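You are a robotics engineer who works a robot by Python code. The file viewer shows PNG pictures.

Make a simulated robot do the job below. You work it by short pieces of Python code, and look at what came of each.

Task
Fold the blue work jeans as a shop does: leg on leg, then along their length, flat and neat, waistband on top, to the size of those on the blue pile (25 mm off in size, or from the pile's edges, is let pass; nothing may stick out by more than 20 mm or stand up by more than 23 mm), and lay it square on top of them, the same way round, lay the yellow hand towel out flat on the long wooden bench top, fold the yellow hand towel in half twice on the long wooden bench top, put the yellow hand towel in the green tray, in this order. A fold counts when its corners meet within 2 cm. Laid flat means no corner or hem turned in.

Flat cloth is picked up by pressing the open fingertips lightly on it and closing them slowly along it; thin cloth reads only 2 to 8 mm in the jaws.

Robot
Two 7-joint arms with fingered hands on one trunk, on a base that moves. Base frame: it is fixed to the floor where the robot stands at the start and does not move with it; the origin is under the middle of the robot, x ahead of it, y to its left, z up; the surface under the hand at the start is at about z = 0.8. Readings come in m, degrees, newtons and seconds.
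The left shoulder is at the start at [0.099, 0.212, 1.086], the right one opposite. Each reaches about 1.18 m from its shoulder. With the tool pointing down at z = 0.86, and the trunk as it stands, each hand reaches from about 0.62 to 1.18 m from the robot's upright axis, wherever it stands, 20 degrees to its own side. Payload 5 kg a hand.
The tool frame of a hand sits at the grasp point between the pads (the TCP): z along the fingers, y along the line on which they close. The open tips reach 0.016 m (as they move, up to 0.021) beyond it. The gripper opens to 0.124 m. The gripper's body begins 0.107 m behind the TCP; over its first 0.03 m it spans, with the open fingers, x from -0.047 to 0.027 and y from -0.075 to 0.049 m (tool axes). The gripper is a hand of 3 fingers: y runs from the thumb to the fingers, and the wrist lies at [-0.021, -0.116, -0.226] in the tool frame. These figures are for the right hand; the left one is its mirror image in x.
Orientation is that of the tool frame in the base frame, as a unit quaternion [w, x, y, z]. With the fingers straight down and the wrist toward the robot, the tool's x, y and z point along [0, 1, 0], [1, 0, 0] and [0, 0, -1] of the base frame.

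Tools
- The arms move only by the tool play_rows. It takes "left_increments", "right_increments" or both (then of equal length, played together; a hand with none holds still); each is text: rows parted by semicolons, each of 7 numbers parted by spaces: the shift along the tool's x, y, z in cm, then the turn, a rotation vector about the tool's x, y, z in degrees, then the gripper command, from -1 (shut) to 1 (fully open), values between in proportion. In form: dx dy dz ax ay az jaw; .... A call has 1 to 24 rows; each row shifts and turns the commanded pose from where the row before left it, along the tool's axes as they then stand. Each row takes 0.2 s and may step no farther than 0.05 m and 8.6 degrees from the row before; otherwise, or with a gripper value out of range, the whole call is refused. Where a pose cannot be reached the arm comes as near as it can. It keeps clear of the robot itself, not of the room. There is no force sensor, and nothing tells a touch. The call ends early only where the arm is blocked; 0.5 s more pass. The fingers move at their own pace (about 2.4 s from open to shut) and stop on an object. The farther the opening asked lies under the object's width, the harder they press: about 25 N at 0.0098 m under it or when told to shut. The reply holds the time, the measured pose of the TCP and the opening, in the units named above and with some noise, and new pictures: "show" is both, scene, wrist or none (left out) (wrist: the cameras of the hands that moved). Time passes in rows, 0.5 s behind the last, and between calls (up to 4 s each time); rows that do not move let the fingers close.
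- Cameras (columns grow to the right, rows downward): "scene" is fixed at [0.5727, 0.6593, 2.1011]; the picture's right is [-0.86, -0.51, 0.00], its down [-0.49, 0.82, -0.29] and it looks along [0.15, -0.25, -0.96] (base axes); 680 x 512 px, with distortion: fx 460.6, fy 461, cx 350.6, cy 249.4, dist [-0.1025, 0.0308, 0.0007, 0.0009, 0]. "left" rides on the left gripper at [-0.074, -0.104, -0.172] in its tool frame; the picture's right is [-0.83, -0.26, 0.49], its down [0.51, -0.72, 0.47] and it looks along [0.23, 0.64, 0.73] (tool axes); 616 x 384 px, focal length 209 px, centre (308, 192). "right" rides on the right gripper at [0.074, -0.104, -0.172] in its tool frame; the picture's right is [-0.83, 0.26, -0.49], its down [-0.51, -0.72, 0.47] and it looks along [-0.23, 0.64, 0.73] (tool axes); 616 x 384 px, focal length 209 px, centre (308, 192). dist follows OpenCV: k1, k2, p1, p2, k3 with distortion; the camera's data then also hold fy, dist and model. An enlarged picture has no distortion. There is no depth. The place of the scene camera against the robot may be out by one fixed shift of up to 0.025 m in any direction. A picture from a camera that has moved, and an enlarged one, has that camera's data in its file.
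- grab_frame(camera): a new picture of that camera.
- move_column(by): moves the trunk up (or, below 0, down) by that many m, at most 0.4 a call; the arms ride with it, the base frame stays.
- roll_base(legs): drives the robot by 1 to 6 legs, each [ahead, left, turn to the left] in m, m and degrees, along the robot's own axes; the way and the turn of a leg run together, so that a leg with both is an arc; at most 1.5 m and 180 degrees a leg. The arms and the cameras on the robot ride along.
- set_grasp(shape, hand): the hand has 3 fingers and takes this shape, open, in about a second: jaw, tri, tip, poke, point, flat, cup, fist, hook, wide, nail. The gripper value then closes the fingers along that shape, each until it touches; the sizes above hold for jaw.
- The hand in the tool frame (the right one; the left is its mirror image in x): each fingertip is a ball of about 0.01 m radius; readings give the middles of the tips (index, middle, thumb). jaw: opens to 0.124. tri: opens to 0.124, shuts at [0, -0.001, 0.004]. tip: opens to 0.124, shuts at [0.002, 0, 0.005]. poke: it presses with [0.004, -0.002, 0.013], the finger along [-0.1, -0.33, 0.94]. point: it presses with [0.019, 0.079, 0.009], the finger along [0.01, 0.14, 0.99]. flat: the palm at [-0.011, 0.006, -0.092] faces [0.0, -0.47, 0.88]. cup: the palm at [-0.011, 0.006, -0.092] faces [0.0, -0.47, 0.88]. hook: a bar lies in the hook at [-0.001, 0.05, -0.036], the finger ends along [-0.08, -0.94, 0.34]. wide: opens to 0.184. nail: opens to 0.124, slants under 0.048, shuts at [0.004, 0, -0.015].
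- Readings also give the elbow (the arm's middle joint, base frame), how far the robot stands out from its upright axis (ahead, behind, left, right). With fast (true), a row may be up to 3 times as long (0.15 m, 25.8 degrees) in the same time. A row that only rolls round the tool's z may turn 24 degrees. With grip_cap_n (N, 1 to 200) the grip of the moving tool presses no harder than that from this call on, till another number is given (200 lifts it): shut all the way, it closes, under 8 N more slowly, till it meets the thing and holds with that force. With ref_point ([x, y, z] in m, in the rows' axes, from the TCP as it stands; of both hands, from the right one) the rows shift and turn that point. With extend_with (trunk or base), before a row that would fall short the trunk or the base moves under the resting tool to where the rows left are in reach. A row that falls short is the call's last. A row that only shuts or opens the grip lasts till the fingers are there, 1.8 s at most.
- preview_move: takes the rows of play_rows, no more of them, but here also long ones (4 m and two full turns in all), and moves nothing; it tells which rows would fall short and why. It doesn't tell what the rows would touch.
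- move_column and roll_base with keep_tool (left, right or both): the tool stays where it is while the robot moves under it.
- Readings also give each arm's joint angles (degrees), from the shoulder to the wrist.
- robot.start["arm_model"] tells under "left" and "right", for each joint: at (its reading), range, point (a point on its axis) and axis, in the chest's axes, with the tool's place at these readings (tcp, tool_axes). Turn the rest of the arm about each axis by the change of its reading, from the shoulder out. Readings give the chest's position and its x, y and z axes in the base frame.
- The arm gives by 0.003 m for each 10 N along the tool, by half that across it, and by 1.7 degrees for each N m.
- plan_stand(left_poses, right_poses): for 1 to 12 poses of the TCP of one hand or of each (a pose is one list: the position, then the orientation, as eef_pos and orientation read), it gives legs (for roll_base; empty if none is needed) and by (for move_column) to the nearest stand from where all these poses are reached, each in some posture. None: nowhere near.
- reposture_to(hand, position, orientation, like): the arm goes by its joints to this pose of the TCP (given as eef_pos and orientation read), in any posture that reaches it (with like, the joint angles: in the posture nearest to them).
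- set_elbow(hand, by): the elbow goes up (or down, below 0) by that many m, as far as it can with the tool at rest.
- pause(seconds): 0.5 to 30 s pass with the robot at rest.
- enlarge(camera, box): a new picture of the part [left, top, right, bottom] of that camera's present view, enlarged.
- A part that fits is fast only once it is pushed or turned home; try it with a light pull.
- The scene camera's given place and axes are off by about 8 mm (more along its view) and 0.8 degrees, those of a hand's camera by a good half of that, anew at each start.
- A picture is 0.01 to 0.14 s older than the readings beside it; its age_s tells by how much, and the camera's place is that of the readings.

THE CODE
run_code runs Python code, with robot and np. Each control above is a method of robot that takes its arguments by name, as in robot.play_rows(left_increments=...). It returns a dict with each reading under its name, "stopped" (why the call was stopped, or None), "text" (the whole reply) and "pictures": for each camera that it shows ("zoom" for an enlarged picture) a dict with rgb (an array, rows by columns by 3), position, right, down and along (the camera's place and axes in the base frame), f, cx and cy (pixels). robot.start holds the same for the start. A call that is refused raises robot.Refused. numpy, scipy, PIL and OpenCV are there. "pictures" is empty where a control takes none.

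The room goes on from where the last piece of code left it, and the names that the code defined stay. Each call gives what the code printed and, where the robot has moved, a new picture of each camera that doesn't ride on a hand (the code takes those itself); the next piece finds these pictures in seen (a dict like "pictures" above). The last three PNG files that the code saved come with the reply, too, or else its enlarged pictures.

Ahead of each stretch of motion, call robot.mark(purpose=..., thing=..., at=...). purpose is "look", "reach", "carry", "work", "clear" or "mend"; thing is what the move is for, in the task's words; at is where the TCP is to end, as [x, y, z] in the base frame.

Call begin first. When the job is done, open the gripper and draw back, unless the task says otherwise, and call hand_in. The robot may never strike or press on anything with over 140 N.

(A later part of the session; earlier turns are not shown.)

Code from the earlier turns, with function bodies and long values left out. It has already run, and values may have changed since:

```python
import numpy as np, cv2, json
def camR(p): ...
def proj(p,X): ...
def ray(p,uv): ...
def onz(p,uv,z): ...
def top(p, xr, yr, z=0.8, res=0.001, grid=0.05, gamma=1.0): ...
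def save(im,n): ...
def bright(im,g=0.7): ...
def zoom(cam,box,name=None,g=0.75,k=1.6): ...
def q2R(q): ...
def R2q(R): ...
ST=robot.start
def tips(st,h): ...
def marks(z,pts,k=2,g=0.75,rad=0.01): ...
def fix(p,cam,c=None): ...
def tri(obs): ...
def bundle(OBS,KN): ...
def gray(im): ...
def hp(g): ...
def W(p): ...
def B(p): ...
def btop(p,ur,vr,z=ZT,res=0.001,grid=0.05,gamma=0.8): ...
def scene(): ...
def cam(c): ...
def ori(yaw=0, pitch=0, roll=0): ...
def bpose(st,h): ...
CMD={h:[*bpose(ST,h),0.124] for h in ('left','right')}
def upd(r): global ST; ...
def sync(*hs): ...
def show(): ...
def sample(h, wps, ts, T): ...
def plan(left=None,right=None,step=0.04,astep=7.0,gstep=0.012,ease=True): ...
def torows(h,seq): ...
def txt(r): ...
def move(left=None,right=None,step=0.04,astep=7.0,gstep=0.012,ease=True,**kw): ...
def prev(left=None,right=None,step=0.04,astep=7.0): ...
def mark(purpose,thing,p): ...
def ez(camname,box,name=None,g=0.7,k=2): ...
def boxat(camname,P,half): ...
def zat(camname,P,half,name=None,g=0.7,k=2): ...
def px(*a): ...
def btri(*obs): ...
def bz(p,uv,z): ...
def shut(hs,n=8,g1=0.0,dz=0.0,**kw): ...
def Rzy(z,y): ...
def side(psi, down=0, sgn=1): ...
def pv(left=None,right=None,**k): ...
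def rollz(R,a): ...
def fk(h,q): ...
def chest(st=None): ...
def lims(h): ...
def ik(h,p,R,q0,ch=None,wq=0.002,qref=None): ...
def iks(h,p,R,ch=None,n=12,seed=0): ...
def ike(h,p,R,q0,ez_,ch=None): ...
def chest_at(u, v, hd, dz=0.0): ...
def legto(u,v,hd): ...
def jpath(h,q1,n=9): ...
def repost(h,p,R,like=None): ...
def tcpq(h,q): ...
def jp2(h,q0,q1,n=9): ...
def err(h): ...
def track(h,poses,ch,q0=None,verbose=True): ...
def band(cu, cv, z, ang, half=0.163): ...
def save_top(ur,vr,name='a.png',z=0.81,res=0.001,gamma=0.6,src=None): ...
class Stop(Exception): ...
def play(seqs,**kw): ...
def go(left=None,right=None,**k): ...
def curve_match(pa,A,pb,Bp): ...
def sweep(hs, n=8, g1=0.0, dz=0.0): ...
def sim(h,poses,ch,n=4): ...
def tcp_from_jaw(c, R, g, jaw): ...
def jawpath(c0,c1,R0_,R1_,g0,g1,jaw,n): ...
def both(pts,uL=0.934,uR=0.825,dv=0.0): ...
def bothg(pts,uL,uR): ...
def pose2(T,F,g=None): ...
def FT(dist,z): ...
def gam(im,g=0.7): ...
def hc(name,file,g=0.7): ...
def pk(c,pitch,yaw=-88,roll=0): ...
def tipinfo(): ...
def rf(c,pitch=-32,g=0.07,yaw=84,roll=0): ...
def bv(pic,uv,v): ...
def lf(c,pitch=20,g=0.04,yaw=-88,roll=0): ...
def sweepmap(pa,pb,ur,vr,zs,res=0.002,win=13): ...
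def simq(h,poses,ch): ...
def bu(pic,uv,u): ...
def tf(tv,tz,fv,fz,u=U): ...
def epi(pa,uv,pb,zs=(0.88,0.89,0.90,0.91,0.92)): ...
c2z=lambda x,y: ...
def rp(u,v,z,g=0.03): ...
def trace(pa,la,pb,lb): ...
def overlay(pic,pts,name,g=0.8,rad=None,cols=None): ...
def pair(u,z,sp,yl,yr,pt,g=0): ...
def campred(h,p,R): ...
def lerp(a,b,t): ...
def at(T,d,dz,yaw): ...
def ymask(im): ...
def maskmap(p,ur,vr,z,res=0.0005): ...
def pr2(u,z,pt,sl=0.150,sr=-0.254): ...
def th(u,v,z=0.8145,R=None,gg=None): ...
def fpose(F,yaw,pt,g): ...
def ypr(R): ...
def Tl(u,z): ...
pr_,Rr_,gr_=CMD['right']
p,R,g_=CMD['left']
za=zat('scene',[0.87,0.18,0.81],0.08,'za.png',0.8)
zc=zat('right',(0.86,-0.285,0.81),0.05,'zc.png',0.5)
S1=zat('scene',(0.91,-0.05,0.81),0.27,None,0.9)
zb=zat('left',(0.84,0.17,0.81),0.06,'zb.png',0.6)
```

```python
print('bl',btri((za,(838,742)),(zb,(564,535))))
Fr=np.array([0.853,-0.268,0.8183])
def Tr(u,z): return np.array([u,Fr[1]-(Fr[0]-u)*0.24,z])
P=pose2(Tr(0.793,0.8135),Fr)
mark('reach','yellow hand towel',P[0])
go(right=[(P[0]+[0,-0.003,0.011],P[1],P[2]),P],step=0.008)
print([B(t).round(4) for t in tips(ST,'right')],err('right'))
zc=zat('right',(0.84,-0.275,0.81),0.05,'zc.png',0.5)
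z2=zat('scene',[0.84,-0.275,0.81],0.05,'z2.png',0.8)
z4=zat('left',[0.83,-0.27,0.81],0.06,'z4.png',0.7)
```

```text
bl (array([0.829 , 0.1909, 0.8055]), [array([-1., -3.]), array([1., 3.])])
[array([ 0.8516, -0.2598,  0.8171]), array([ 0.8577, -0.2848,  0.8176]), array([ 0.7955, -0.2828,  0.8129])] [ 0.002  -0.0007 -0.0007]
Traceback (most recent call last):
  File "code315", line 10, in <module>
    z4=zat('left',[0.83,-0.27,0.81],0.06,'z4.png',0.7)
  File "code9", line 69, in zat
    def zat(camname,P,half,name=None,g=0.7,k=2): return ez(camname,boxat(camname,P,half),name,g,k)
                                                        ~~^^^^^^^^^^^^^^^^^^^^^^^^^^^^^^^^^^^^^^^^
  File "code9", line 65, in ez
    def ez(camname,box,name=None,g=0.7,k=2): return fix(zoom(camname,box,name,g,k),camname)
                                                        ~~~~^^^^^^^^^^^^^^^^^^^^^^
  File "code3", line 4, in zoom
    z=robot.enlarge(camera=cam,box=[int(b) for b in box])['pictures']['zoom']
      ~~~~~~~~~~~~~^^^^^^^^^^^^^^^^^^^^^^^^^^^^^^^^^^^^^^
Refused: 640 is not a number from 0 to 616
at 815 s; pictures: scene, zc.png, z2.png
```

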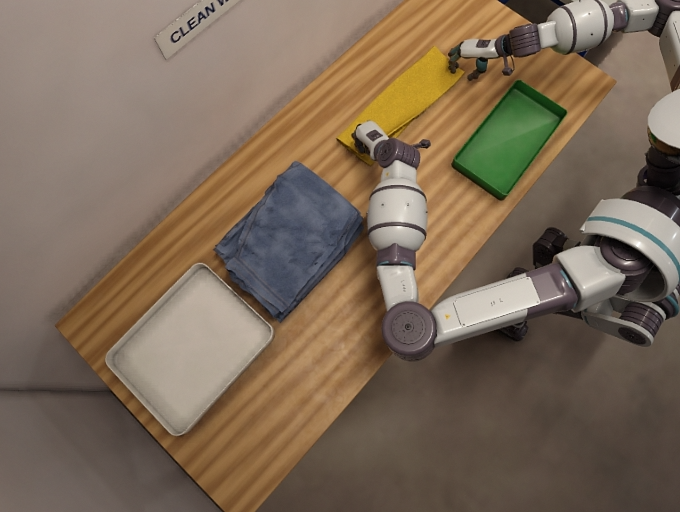

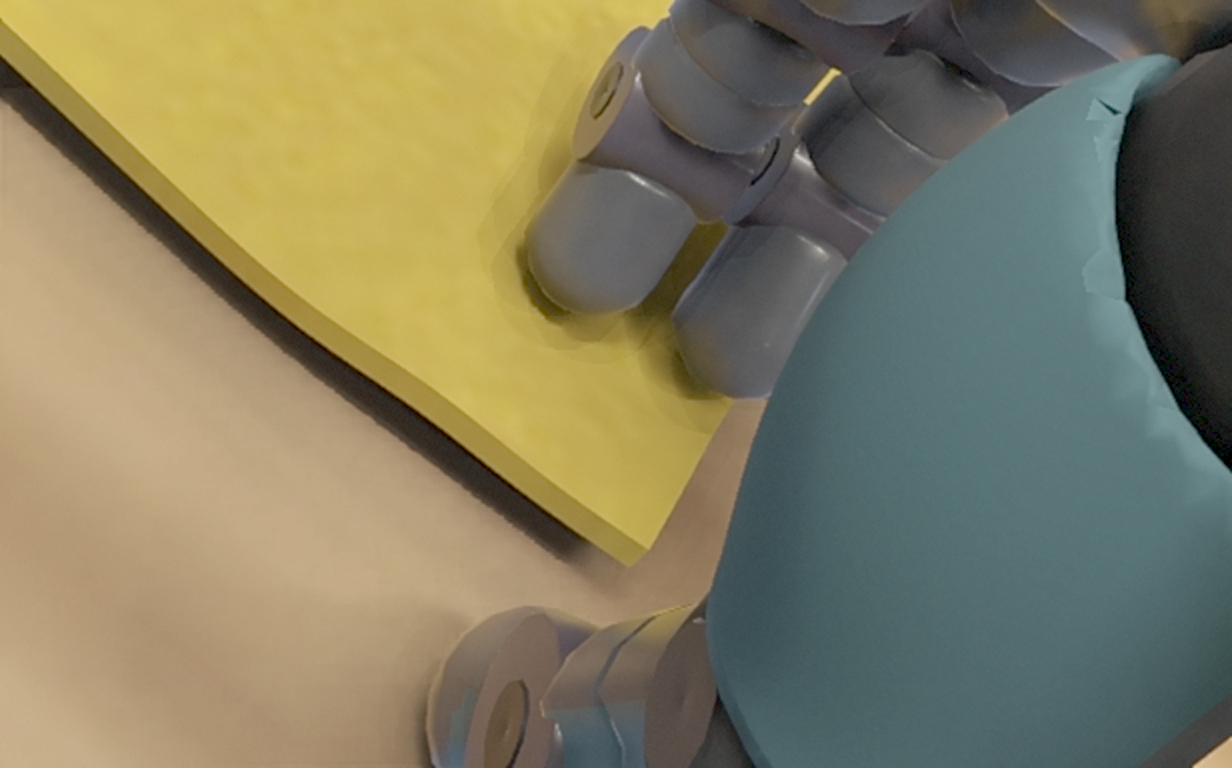

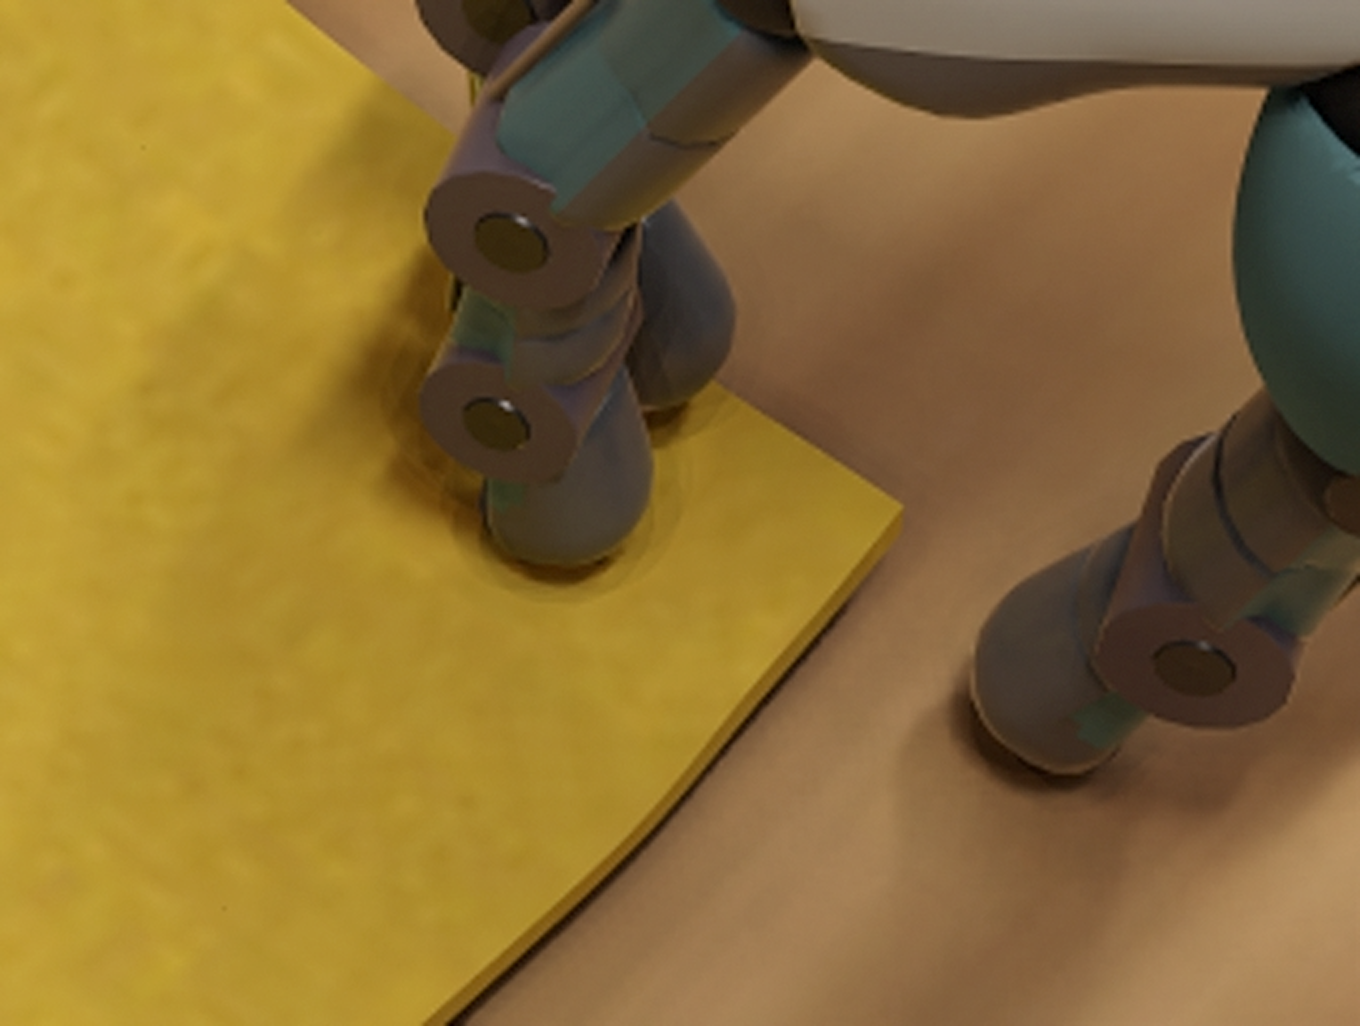

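```python
cR=btri((zc,(648,548)),(z2,(902,507))); print(cR)
tR0=[B(t) for t in tips(ST,'right')]; print('corner-index',cR[0]-tR0[0],'corner-middle',cR[0]-tR0[1])
go(right=[pose2(Tr(0.800,0.8122),Fr),pose2(Tr(0.809,0.8122),Fr)],step=0.003,gstep=0.004,astep=2)
print([B(t).round(4) for t in tips(ST,'right')],err('right')); show()
zc=zat('right',(0.84,-0.275,0.81),0.05,'zc.png',0.5)
z2=zat('scene',[0.84,-0.275,0.81],0.05,'z2.png',0.8)
```

```text
(array([ 0.8217, -0.2874,  0.8136]), [array([10., -3.]), array([-1., 11.])])
corner-index [-0.0299 -0.0276 -0.0035] corner-middle [-0.036  -0.0027 -0.004 ]
[array([ 0.8426, -0.2641,  0.8178]), array([ 0.8525, -0.2861,  0.8177]), array([ 0.8196, -0.2763,  0.8145])] [ 0.0008 -0.0013 -0.0004]
left p [0.8557 0.1812 0.8582] err [0.6 0.7 0. ] ang 0.1 open 0.0033 q [101.4, 61.1, -81.0, 114.2, 43.0, -52.2, 51.8] elb [0.42 0.57 1.1 ]
right p [ 0.8311 -0.2747  0.8188] err [ 0.8 -1.3 -0.4] ang 0.2 open 0.0181 q [99.2, 62.8, -84.5, 117.3, 34.9, -50.8, 59.3] elb [ 0.41 -0.67  1.09]
base [ 0.0916 -0.0534] 0.7000000000000011 trunk [-0.374, 0.189] t 816.4 stopped None
at 816 s; pictures: scene, zc.png, z2.png
```

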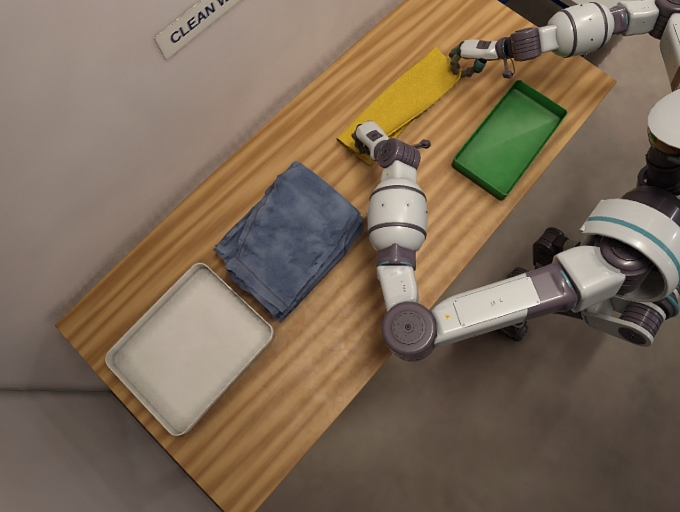

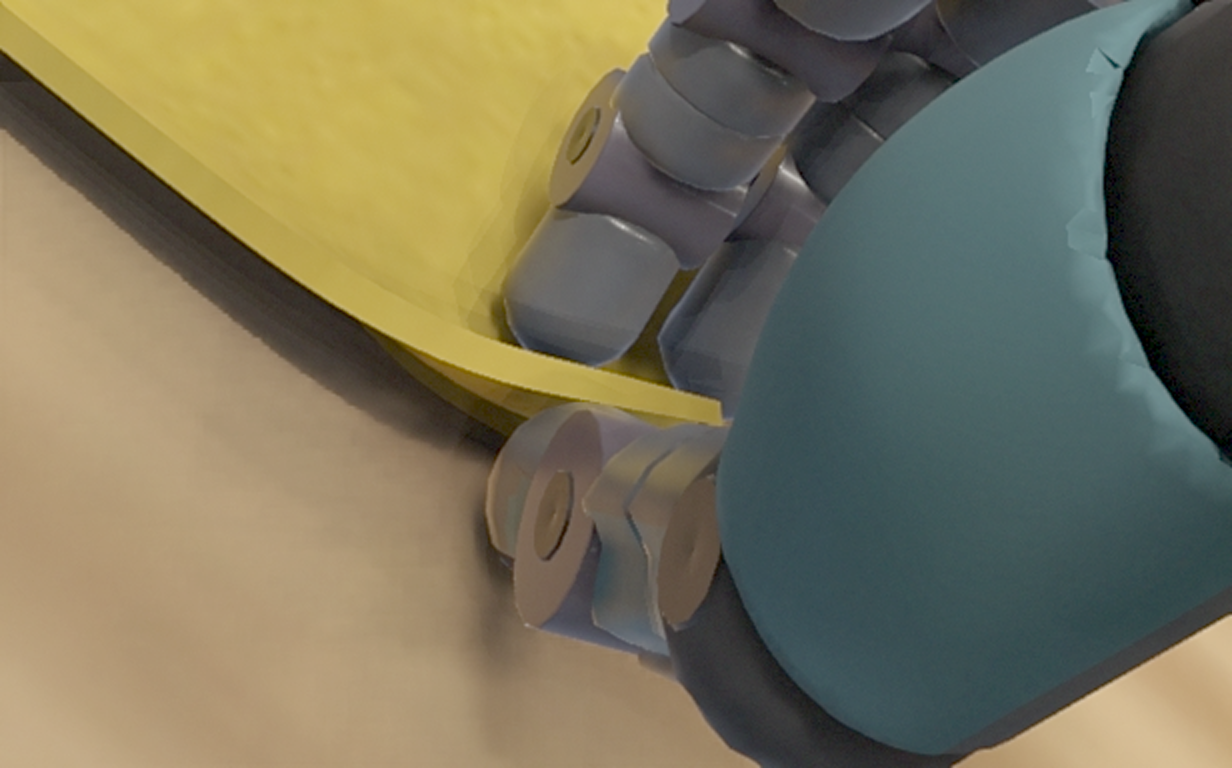

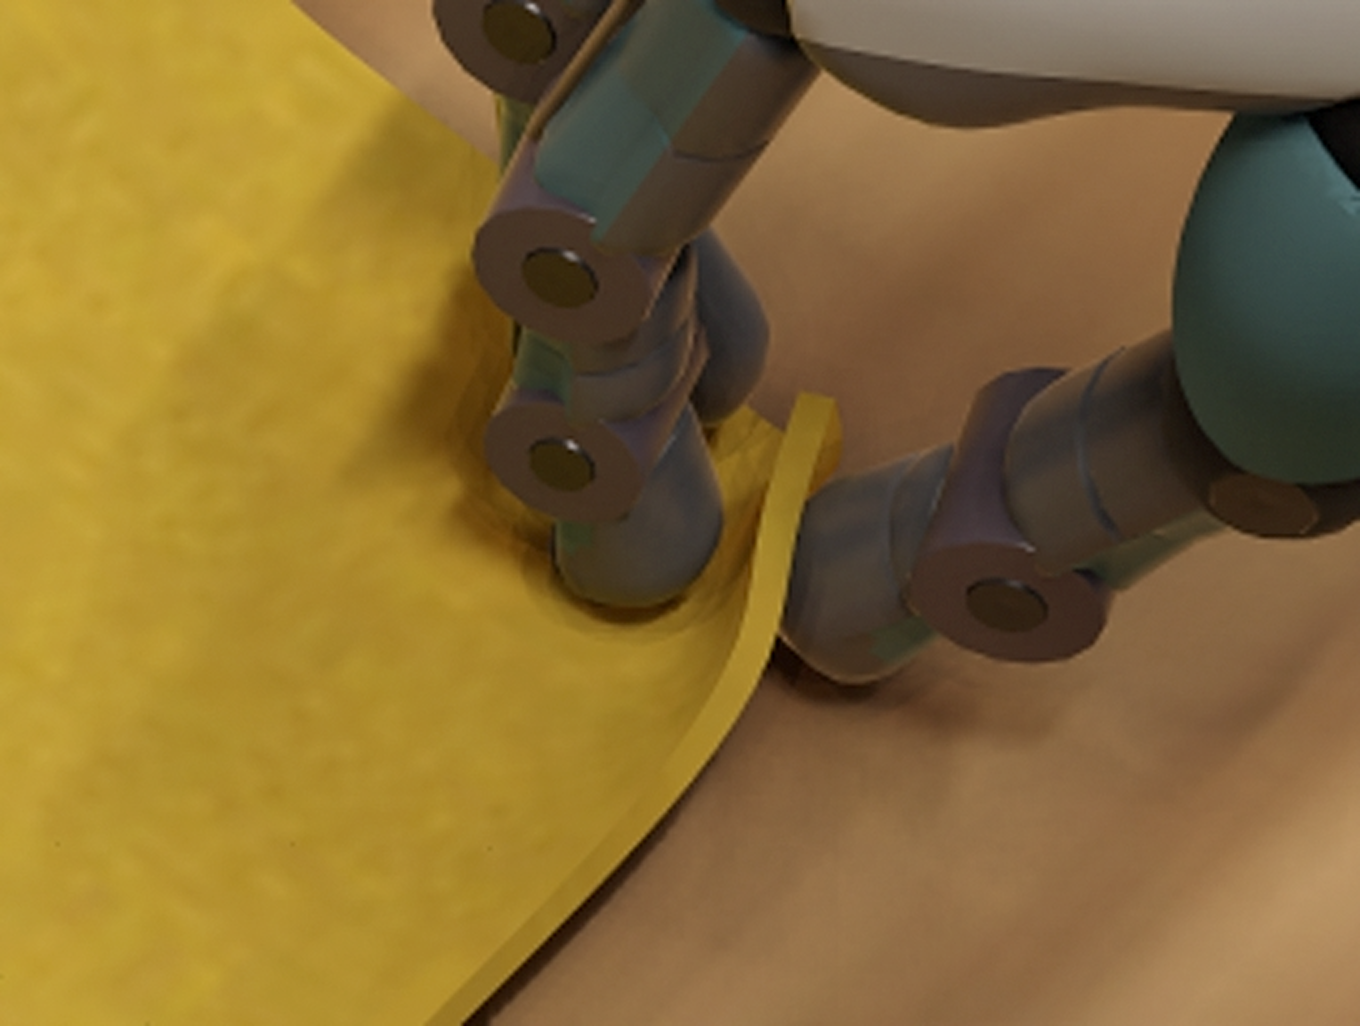

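```python
p,R,g_=CMD['right']; print(p,ypr(R),g_)
play({'right':[(p+[0.003,0.0007,0.002],R,0.006),(p+[0.005,0.0012,0.004],R,0),(p+[0.005,0.0012,0.004],R,0),(p+[0.005,0.0012,0.004],R,0)]})
p,R,g_=CMD['right']
mark('work','yellow hand towel',p+[0.03,0,0.035])
go(right=[(p+[0.008,0,0.018],R,0),(p+[0.03,0,0.036],R,0)],step=0.007)
print([B(t).round(4) for t in tips(ST,'right')],err('right')); show()
zc=zat('right',(0.85,-0.275,0.815),0.06,'zc.png',0.5)
z2=zat('scene',[0.86,-0.275,0.815],0.07,'z2.png',0.8)
S1=zat('scene',(0.91,-0.05,0.81),0.27,None,0.9)
save(btop(S1,(0.78,1.10),(-0.34,0.26),z=0.806,res=0.0005,gamma=0.9),'top.png')
```

```text
[ 0.8303 -0.2734  0.8192] (np.float64(13.5), np.float64(10.1), array([-0.23,  0.97,  0.  ])) 0.024968724150230586
[array([ 0.875 , -0.2642,  0.8559]), array([ 0.8774, -0.2861,  0.8583]), array([ 0.857 , -0.2759,  0.8548])] [ 0.0004 -0.0014 -0.0006]
left p [0.856  0.1811 0.8579] err [ 0.9  0.6 -0.3] ang 0.1 open 0.0033 q [101.4, 61.1, -81.0, 114.1, 42.9, -52.1, 51.8] elb [0.41 0.56 1.1 ]
right p [ 0.8657 -0.2736  0.8586] err [ 0.4 -1.4 -0.6] ang 0.2 open 0.0033 q [103.4, 60.8, -83.6, 113.7, 41.5, -51.9, 54.7] elb [ 0.44 -0.66  1.1 ]
base [ 0.0916 -0.0534] 0.7000000000000011 trunk [-0.374, 0.189] t 820.1 stopped None
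at 820 s; pictures: scene, zc.png, z2.png, top.png
```

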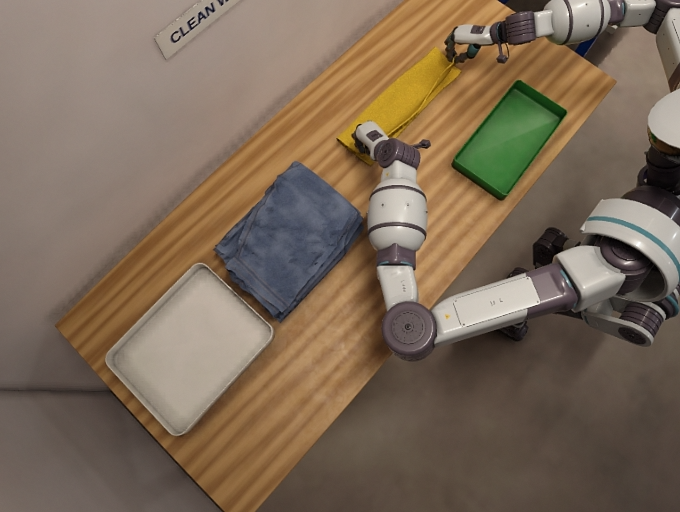

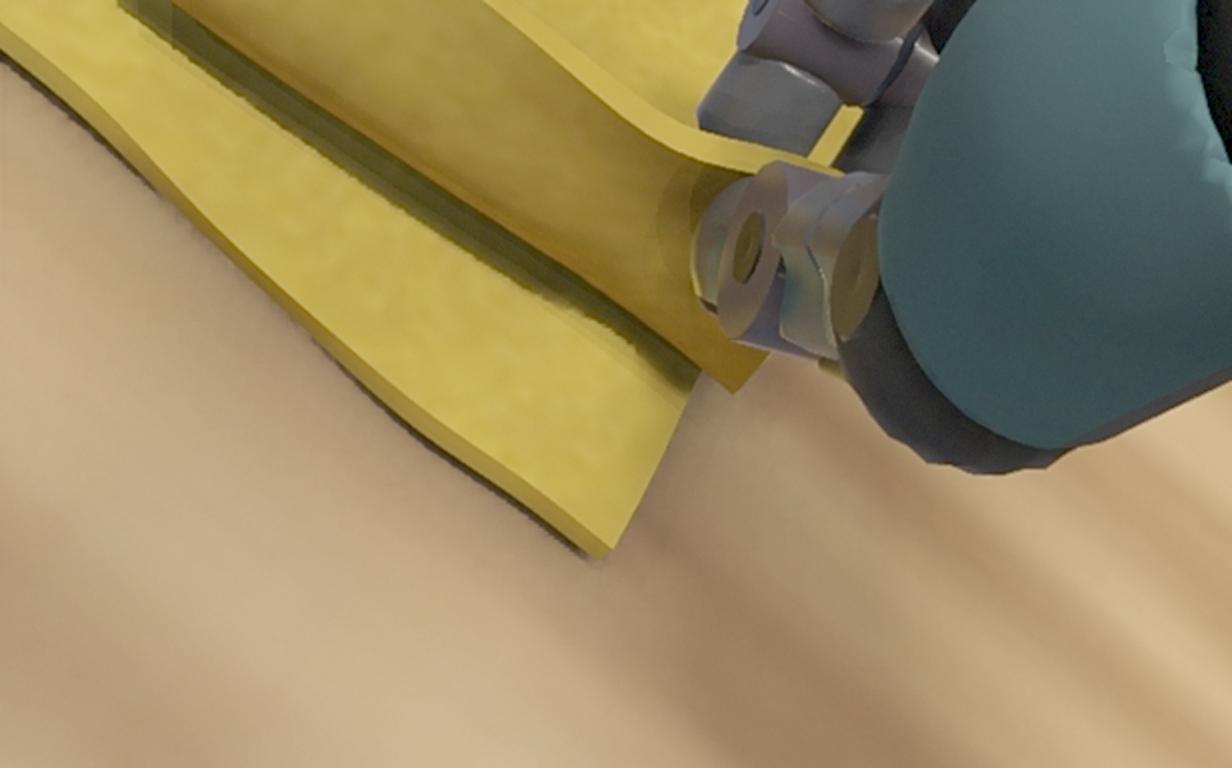

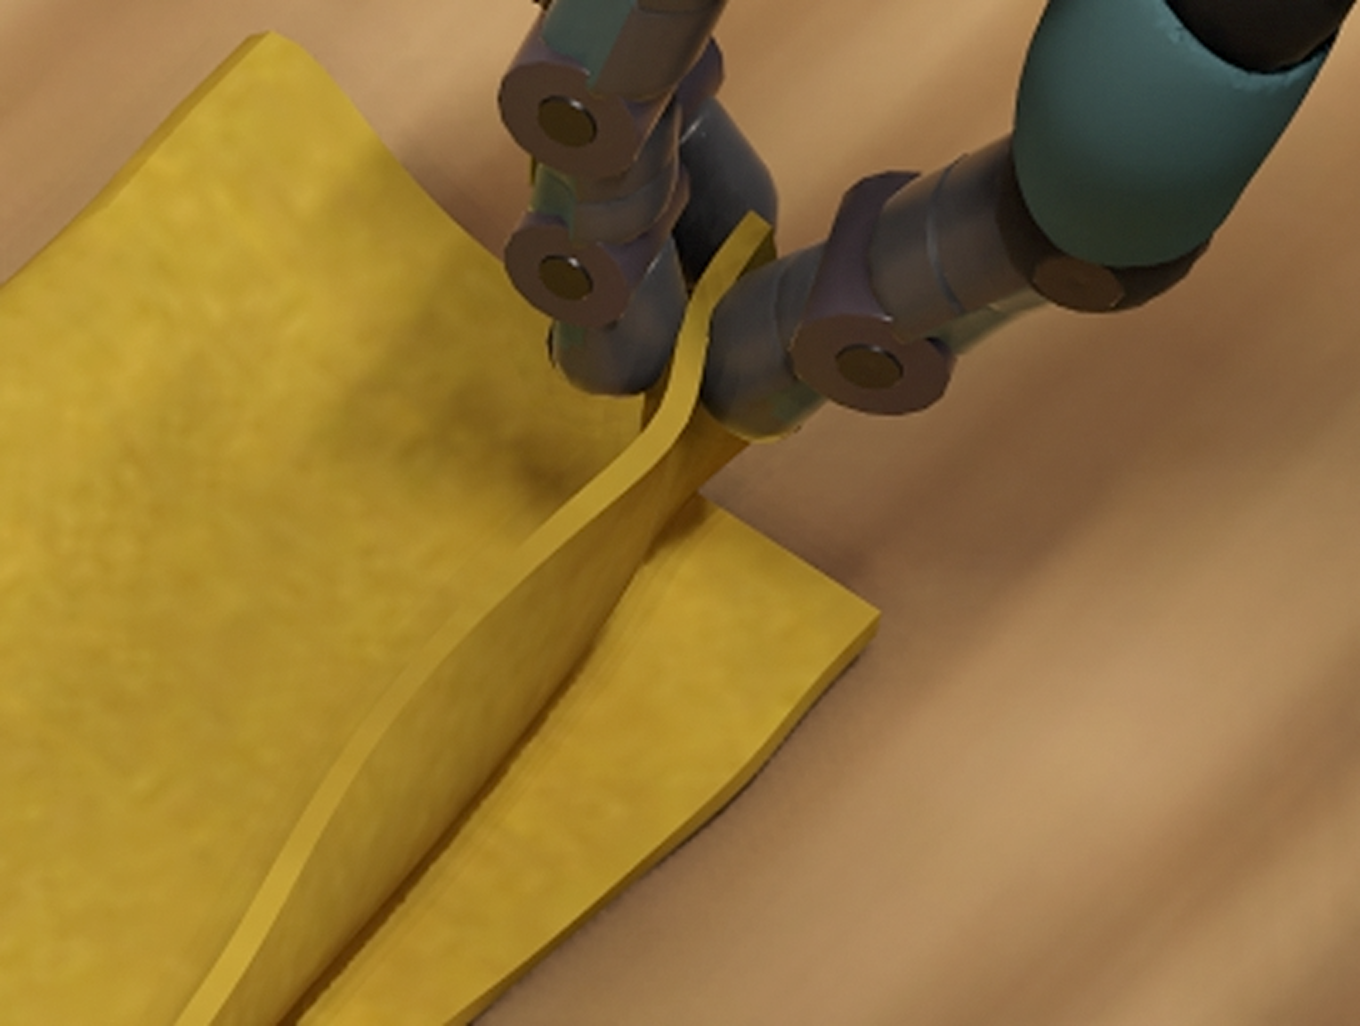

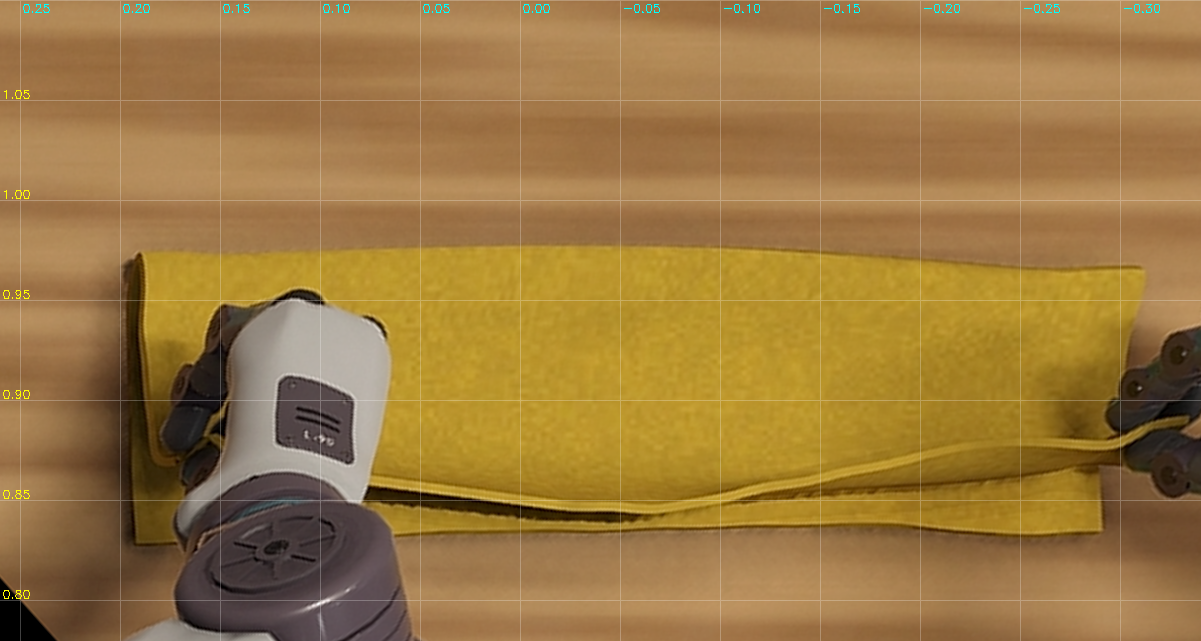

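```python
bR=btri((zc,(612,547)),(z2,(880,612))); print('br',bR)
za=zat('scene',[0.87,0.18,0.81],0.08,None,0.8); zb=zat('left',(0.84,0.17,0.81),0.06,None,0.6)
Fl=np.array([0.862,0.1765,0.8185]); Fr=np.array([0.867,-0.2705,0.819])
Pl=fpose(Fl,-13.5,4,0); Pr=fpose(Fr,13.5,4,0); print(Pl[0],CMD['left'][0],Pr[0],CMD['right'][0])
mark('work','yellow hand towel',Pr[0])
go(left=[(Pl[0]+[0.003,0,0.012],Pl[1],0),(Pl[0]+[0,0,0.005],Pl[1],0)],right=[(Pr[0]+[0.004,0,0.012],Pr[1],0),(Pr[0]+[0,0,0.005],Pr[1],0)],step=0.007)
for h in ('left','right'): print([B(t).round(4) for t in tips(ST,h)],err(h))
za=zat('scene',[0.86,0.18,0.81],0.06,'za.png',0.8)
z2=zat('scene',[0.86,-0.275,0.815],0.06,'z2.png',0.8)
S1=zat('scene',(0.91,-0.05,0.81),0.27,None,0.9)
save(btop(S1,(0.78,1.10),(-0.34,0.26),z=0.806,res=0.0005,gamma=0.9),'top.png')
```

```text
br (array([ 0.8325, -0.2873,  0.8095]), [array([ 4., -2.]), array([1., 4.])])
[0.852  0.1789 0.8228] [0.8551 0.1805 0.8582] [ 0.857  -0.2729  0.8233] [ 0.8653 -0.2722  0.8592]
[array([0.8631, 0.1687, 0.8245]), array([0.8646, 0.1917, 0.8254]), array([0.8458, 0.1805, 0.8255])] [0.0009 0.0005 0.0004]
[array([ 0.8661, -0.2651,  0.822 ]), array([ 0.8687, -0.2869,  0.8248]), array([ 0.8481, -0.2768,  0.8229])] [ 0.0001 -0.0015 -0.0025]
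at 825 s; pictures: scene, za.png, z2.png, top.png
```

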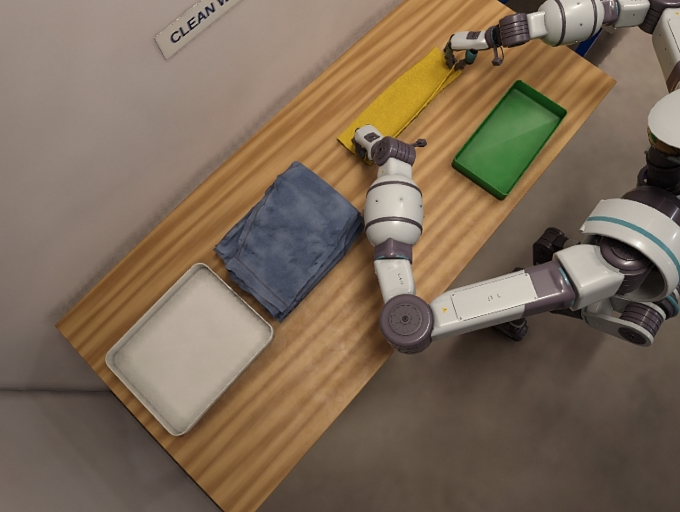

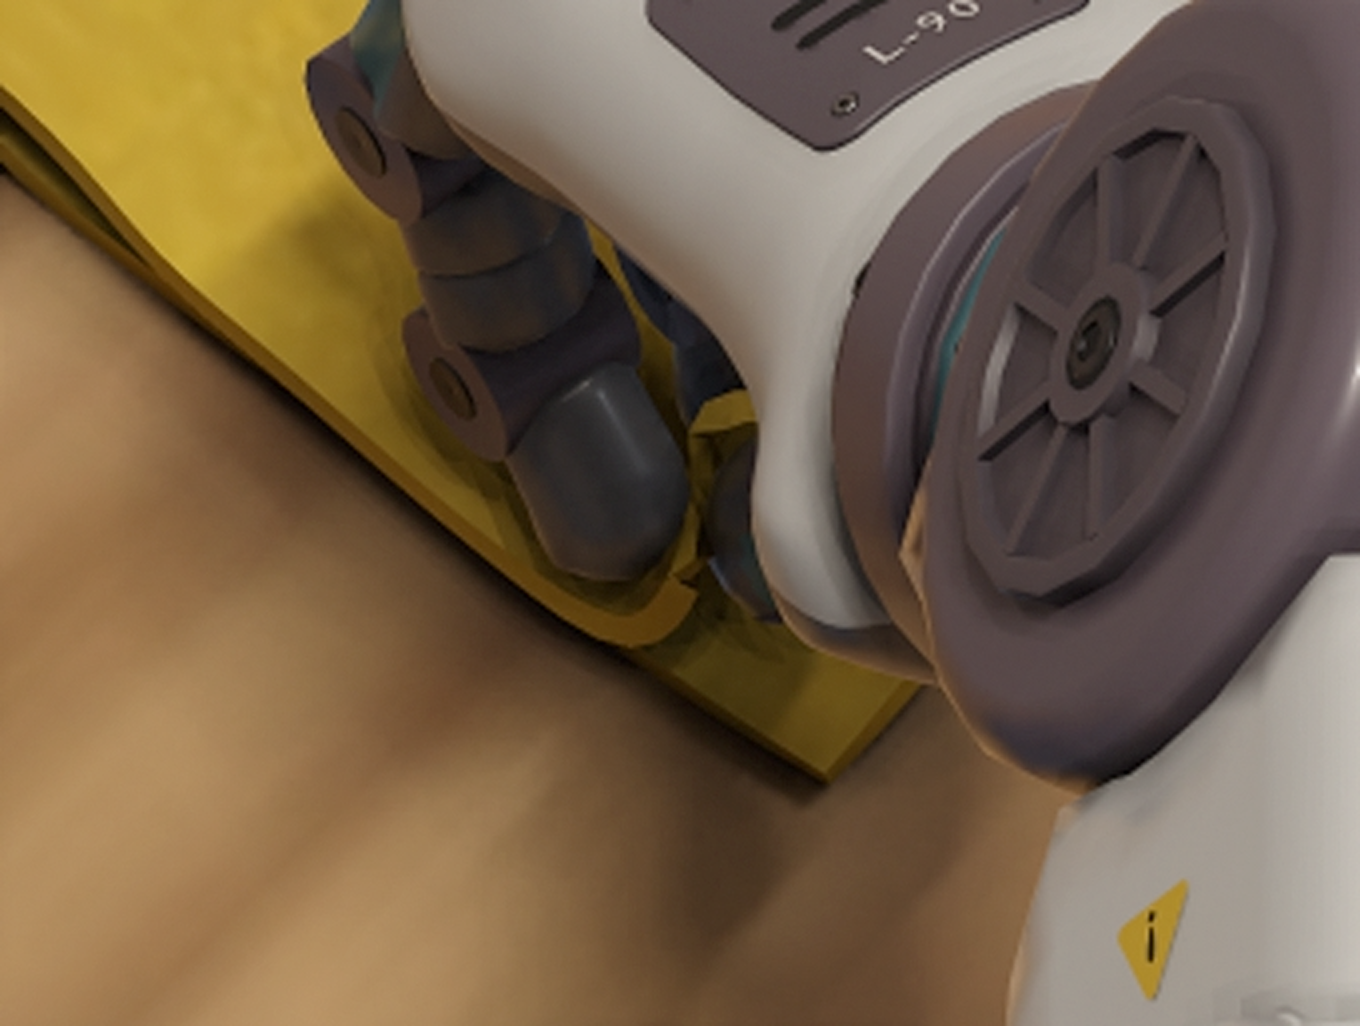

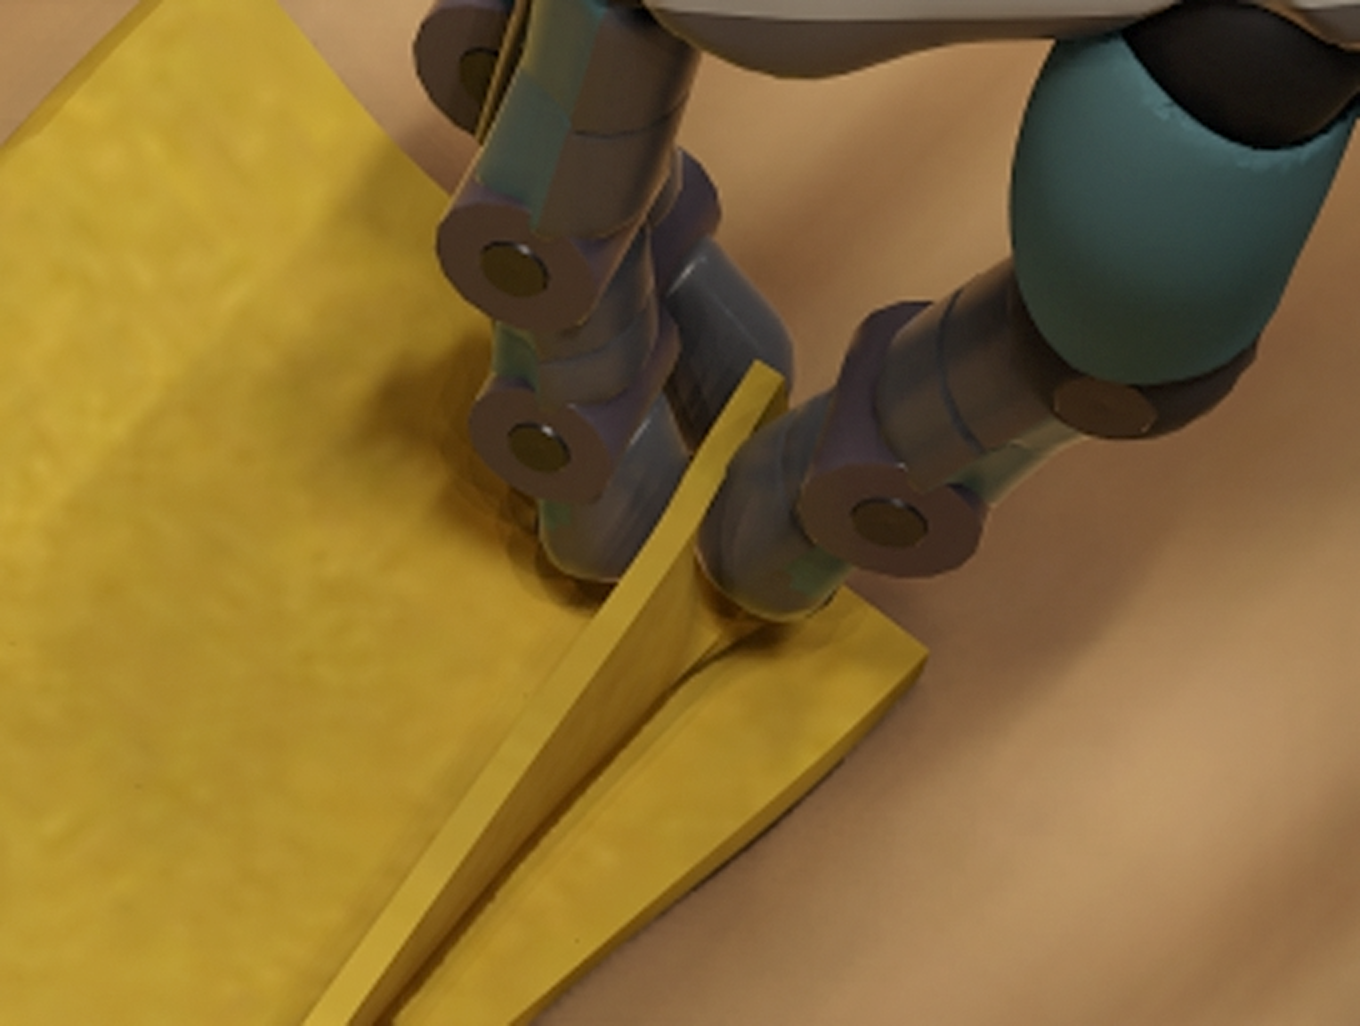

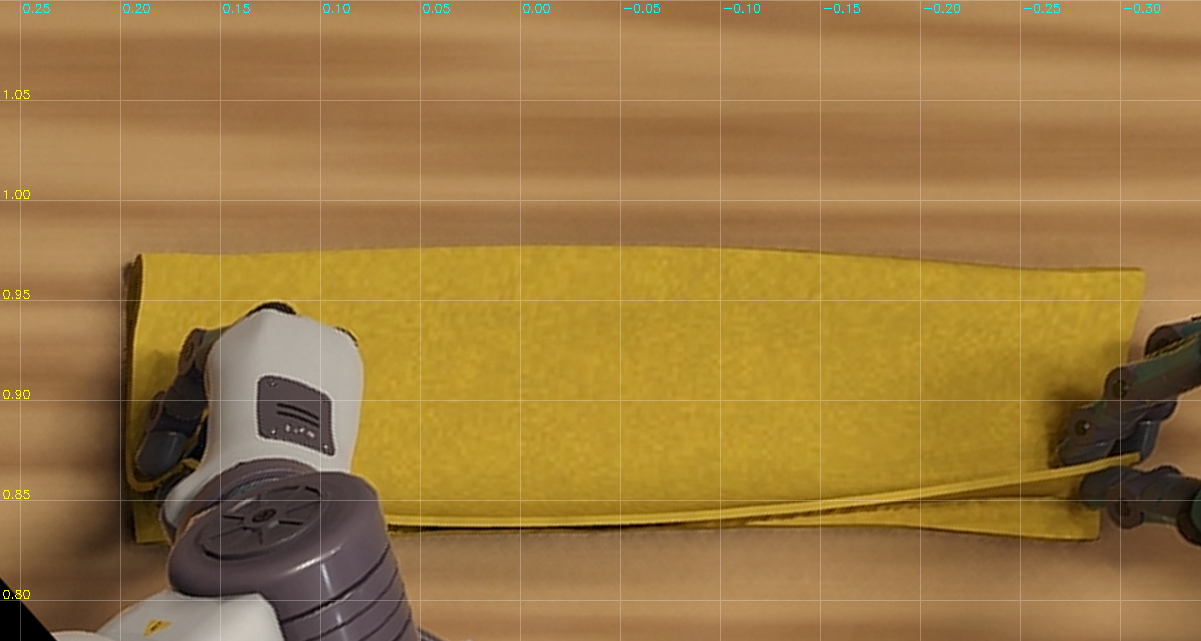

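```python
Fl=np.array([0.8605,0.1725,0.8185]); Fr=np.array([0.867,-0.2685,0.8195])
go(left=[(fpose(Fl,-13.5,2,0)[0]+[0,0,0.003],ori(-13.5,2),0),fpose(Fl,-13.5,0,0)],right=[(fpose(Fr,13.5,2,0)[0]+[0,0,0.003],ori(13.5,2),0),fpose(Fr,13.5,0,0)],step=0.004)
go(left=[fpose(Fl,-13.5,-2,0.02),fpose(Fl,-13.5,-3,0.05)],right=[fpose(Fr,13.5,-2,0.02),fpose(Fr,13.5,-3,0.05)],step=0.006,gstep=0.008,astep=4)
for h in ('left','right'): print([B(t).round(4) for t in tips(ST,h)],err(h))
za=zat('scene',[0.86,0.18,0.81],0.06,'za.png',0.8)
zc=zat('right',(0.845,-0.275,0.81),0.05,'zc.png',0.5)
z2=zat('scene',[0.86,-0.275,0.815],0.06,None,0.8)
S1=zat('scene',(0.91,-0.05,0.81),0.27,None,0.9)
save(btop(S1,(0.78,1.10),(-0.34,0.26),z=0.81,res=0.0005,gamma=0.9),'top.png')
```

```text
[array([0.8637, 0.1626, 0.8214]), array([0.8686, 0.1855, 0.8212]), array([0.7937, 0.1902, 0.8244])] [0.0002 0.0003 0.0013]
[array([ 0.8698, -0.2609,  0.8181]), array([ 0.8705, -0.2857,  0.8187]), array([ 0.8006, -0.2863,  0.8217])] [ 0.0011 -0.0015 -0.002 ]
at 828 s; pictures: scene, za.png, zc.png, top.png
```

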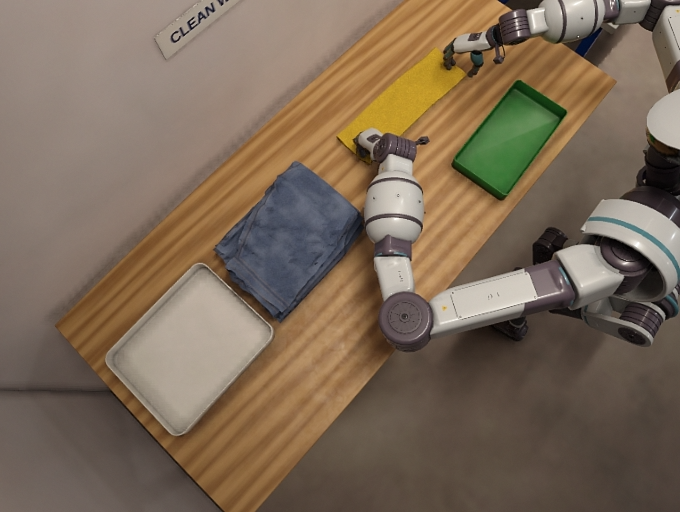

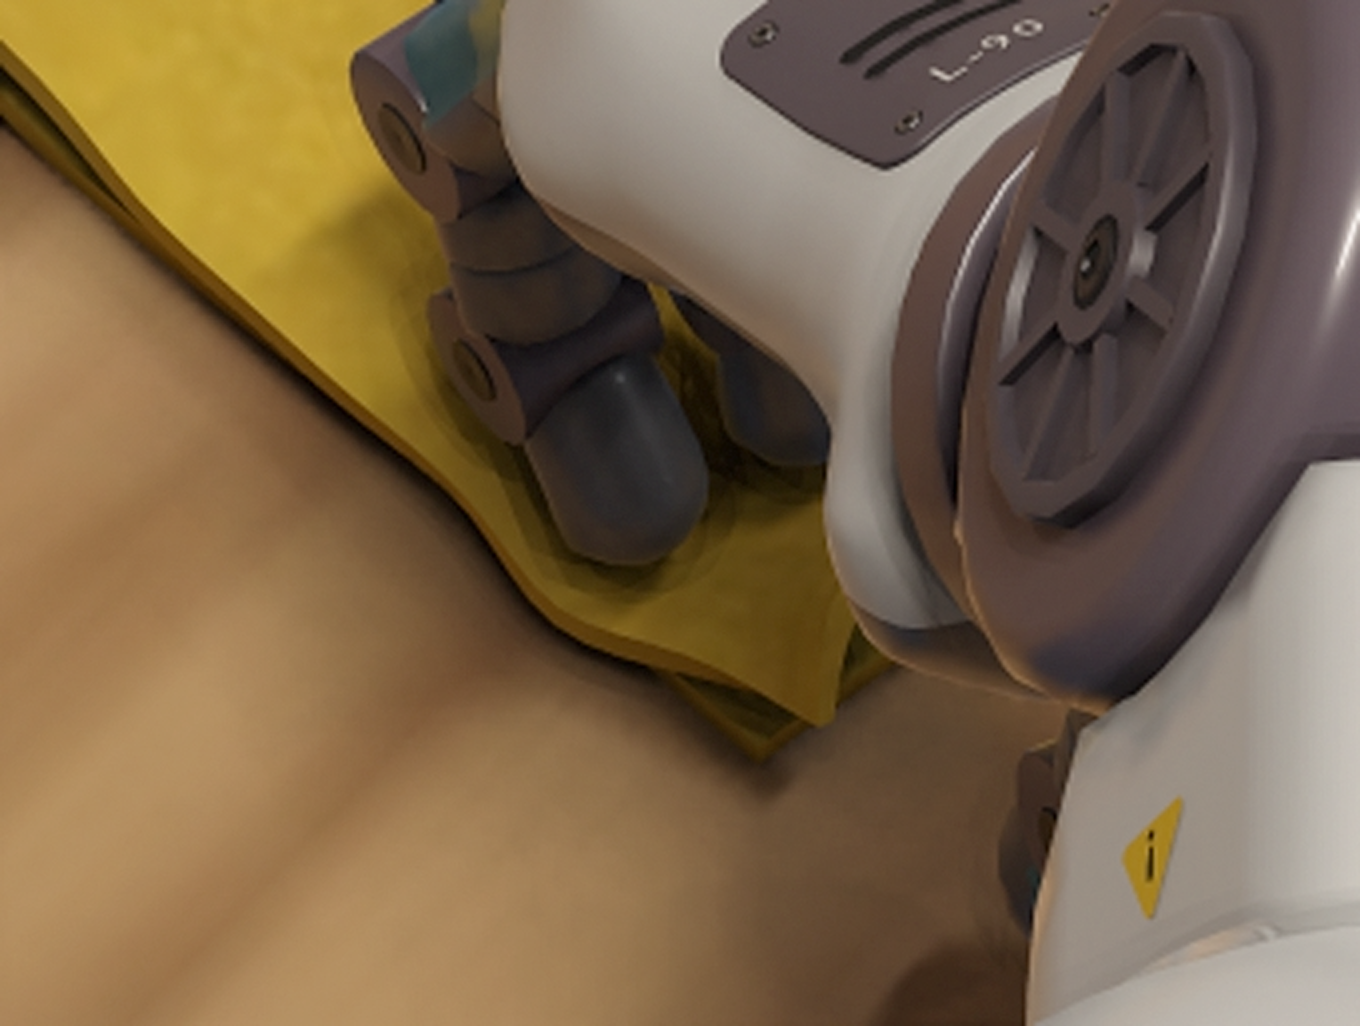

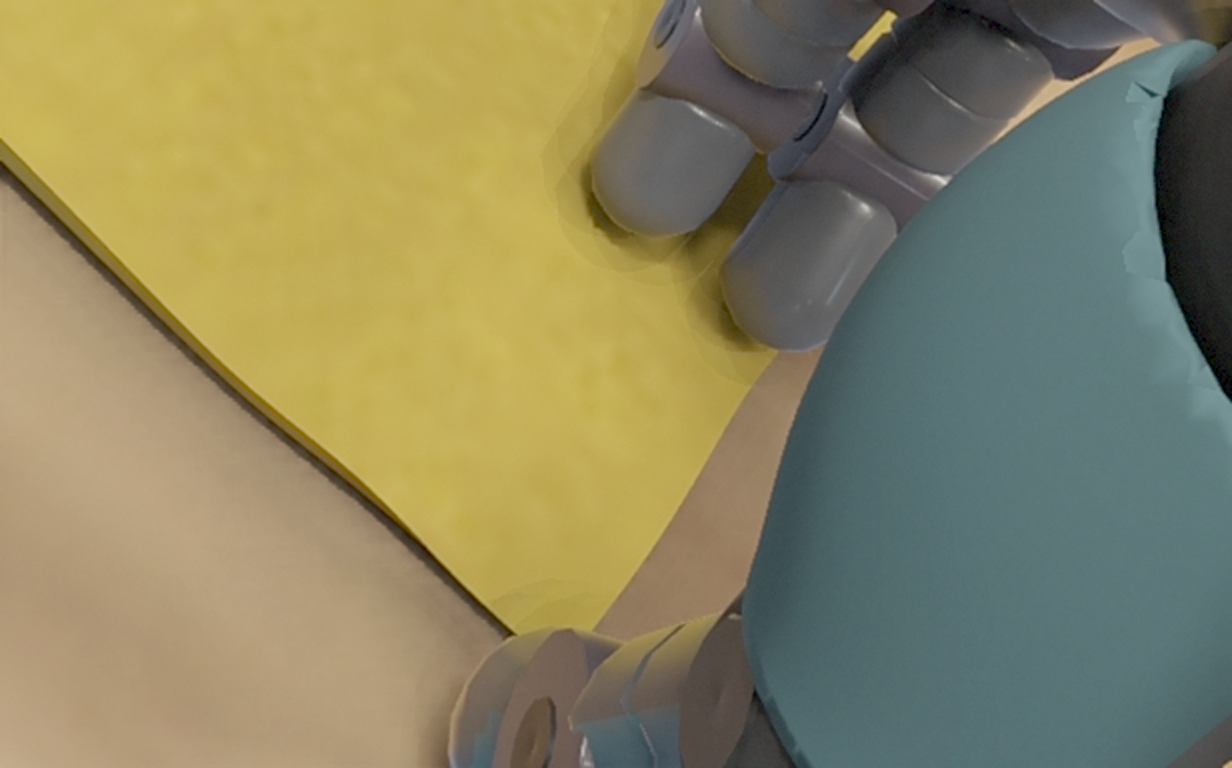

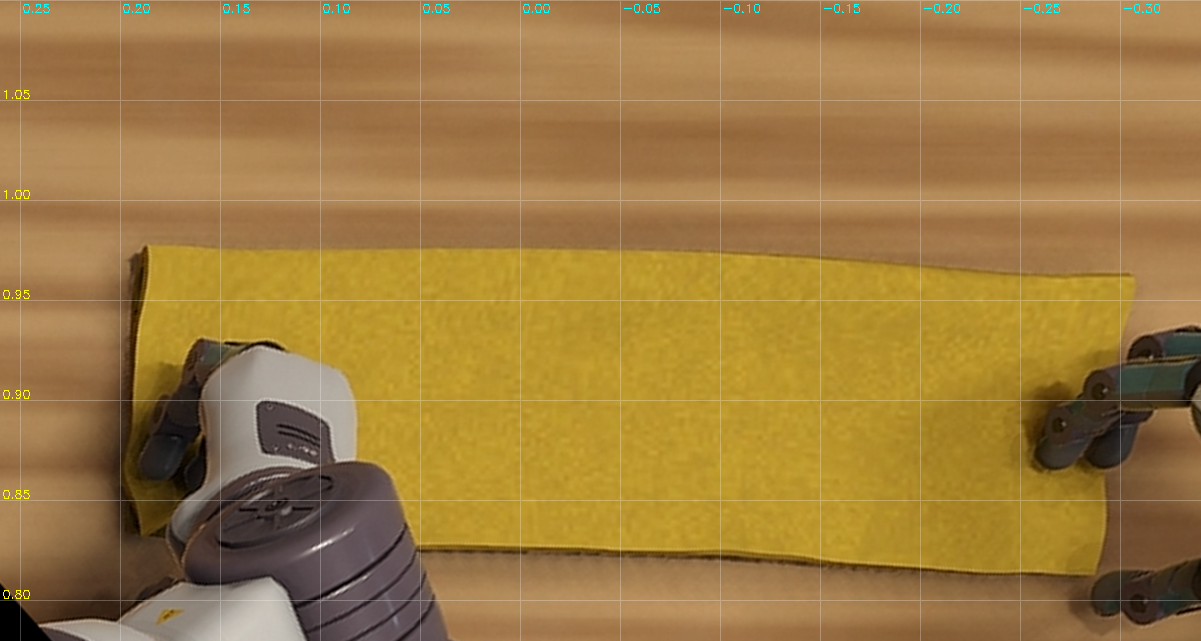

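```python
Fr=np.array([0.845,-0.267,0.8185])
P=pose2(Tr(0.785,0.8135),Fr)
mark('mend','yellow hand towel',P[0])
p,R,g_=CMD['right']
go(right=[(p+[-0.003,0,0.009],R,g_),(P[0]+[0,0,0.010],P[1],P[2]),P],step=0.008)
print([B(t).round(4) for t in tips(ST,'right')],err('right'))
zc=zat('right',(0.835,-0.275,0.81),0.05,'zc.png',0.5)
z2=zat('scene',[0.835,-0.275,0.81],0.05,'z2.png',0.8)
```

```text
[array([ 0.8427, -0.26  ,  0.818 ]), array([ 0.85  , -0.2846,  0.8179]), array([ 0.7871, -0.2822,  0.8139])] [ 0.0009 -0.0018 -0.0009]
at 830 s; pictures: scene, zc.png, z2.png
```

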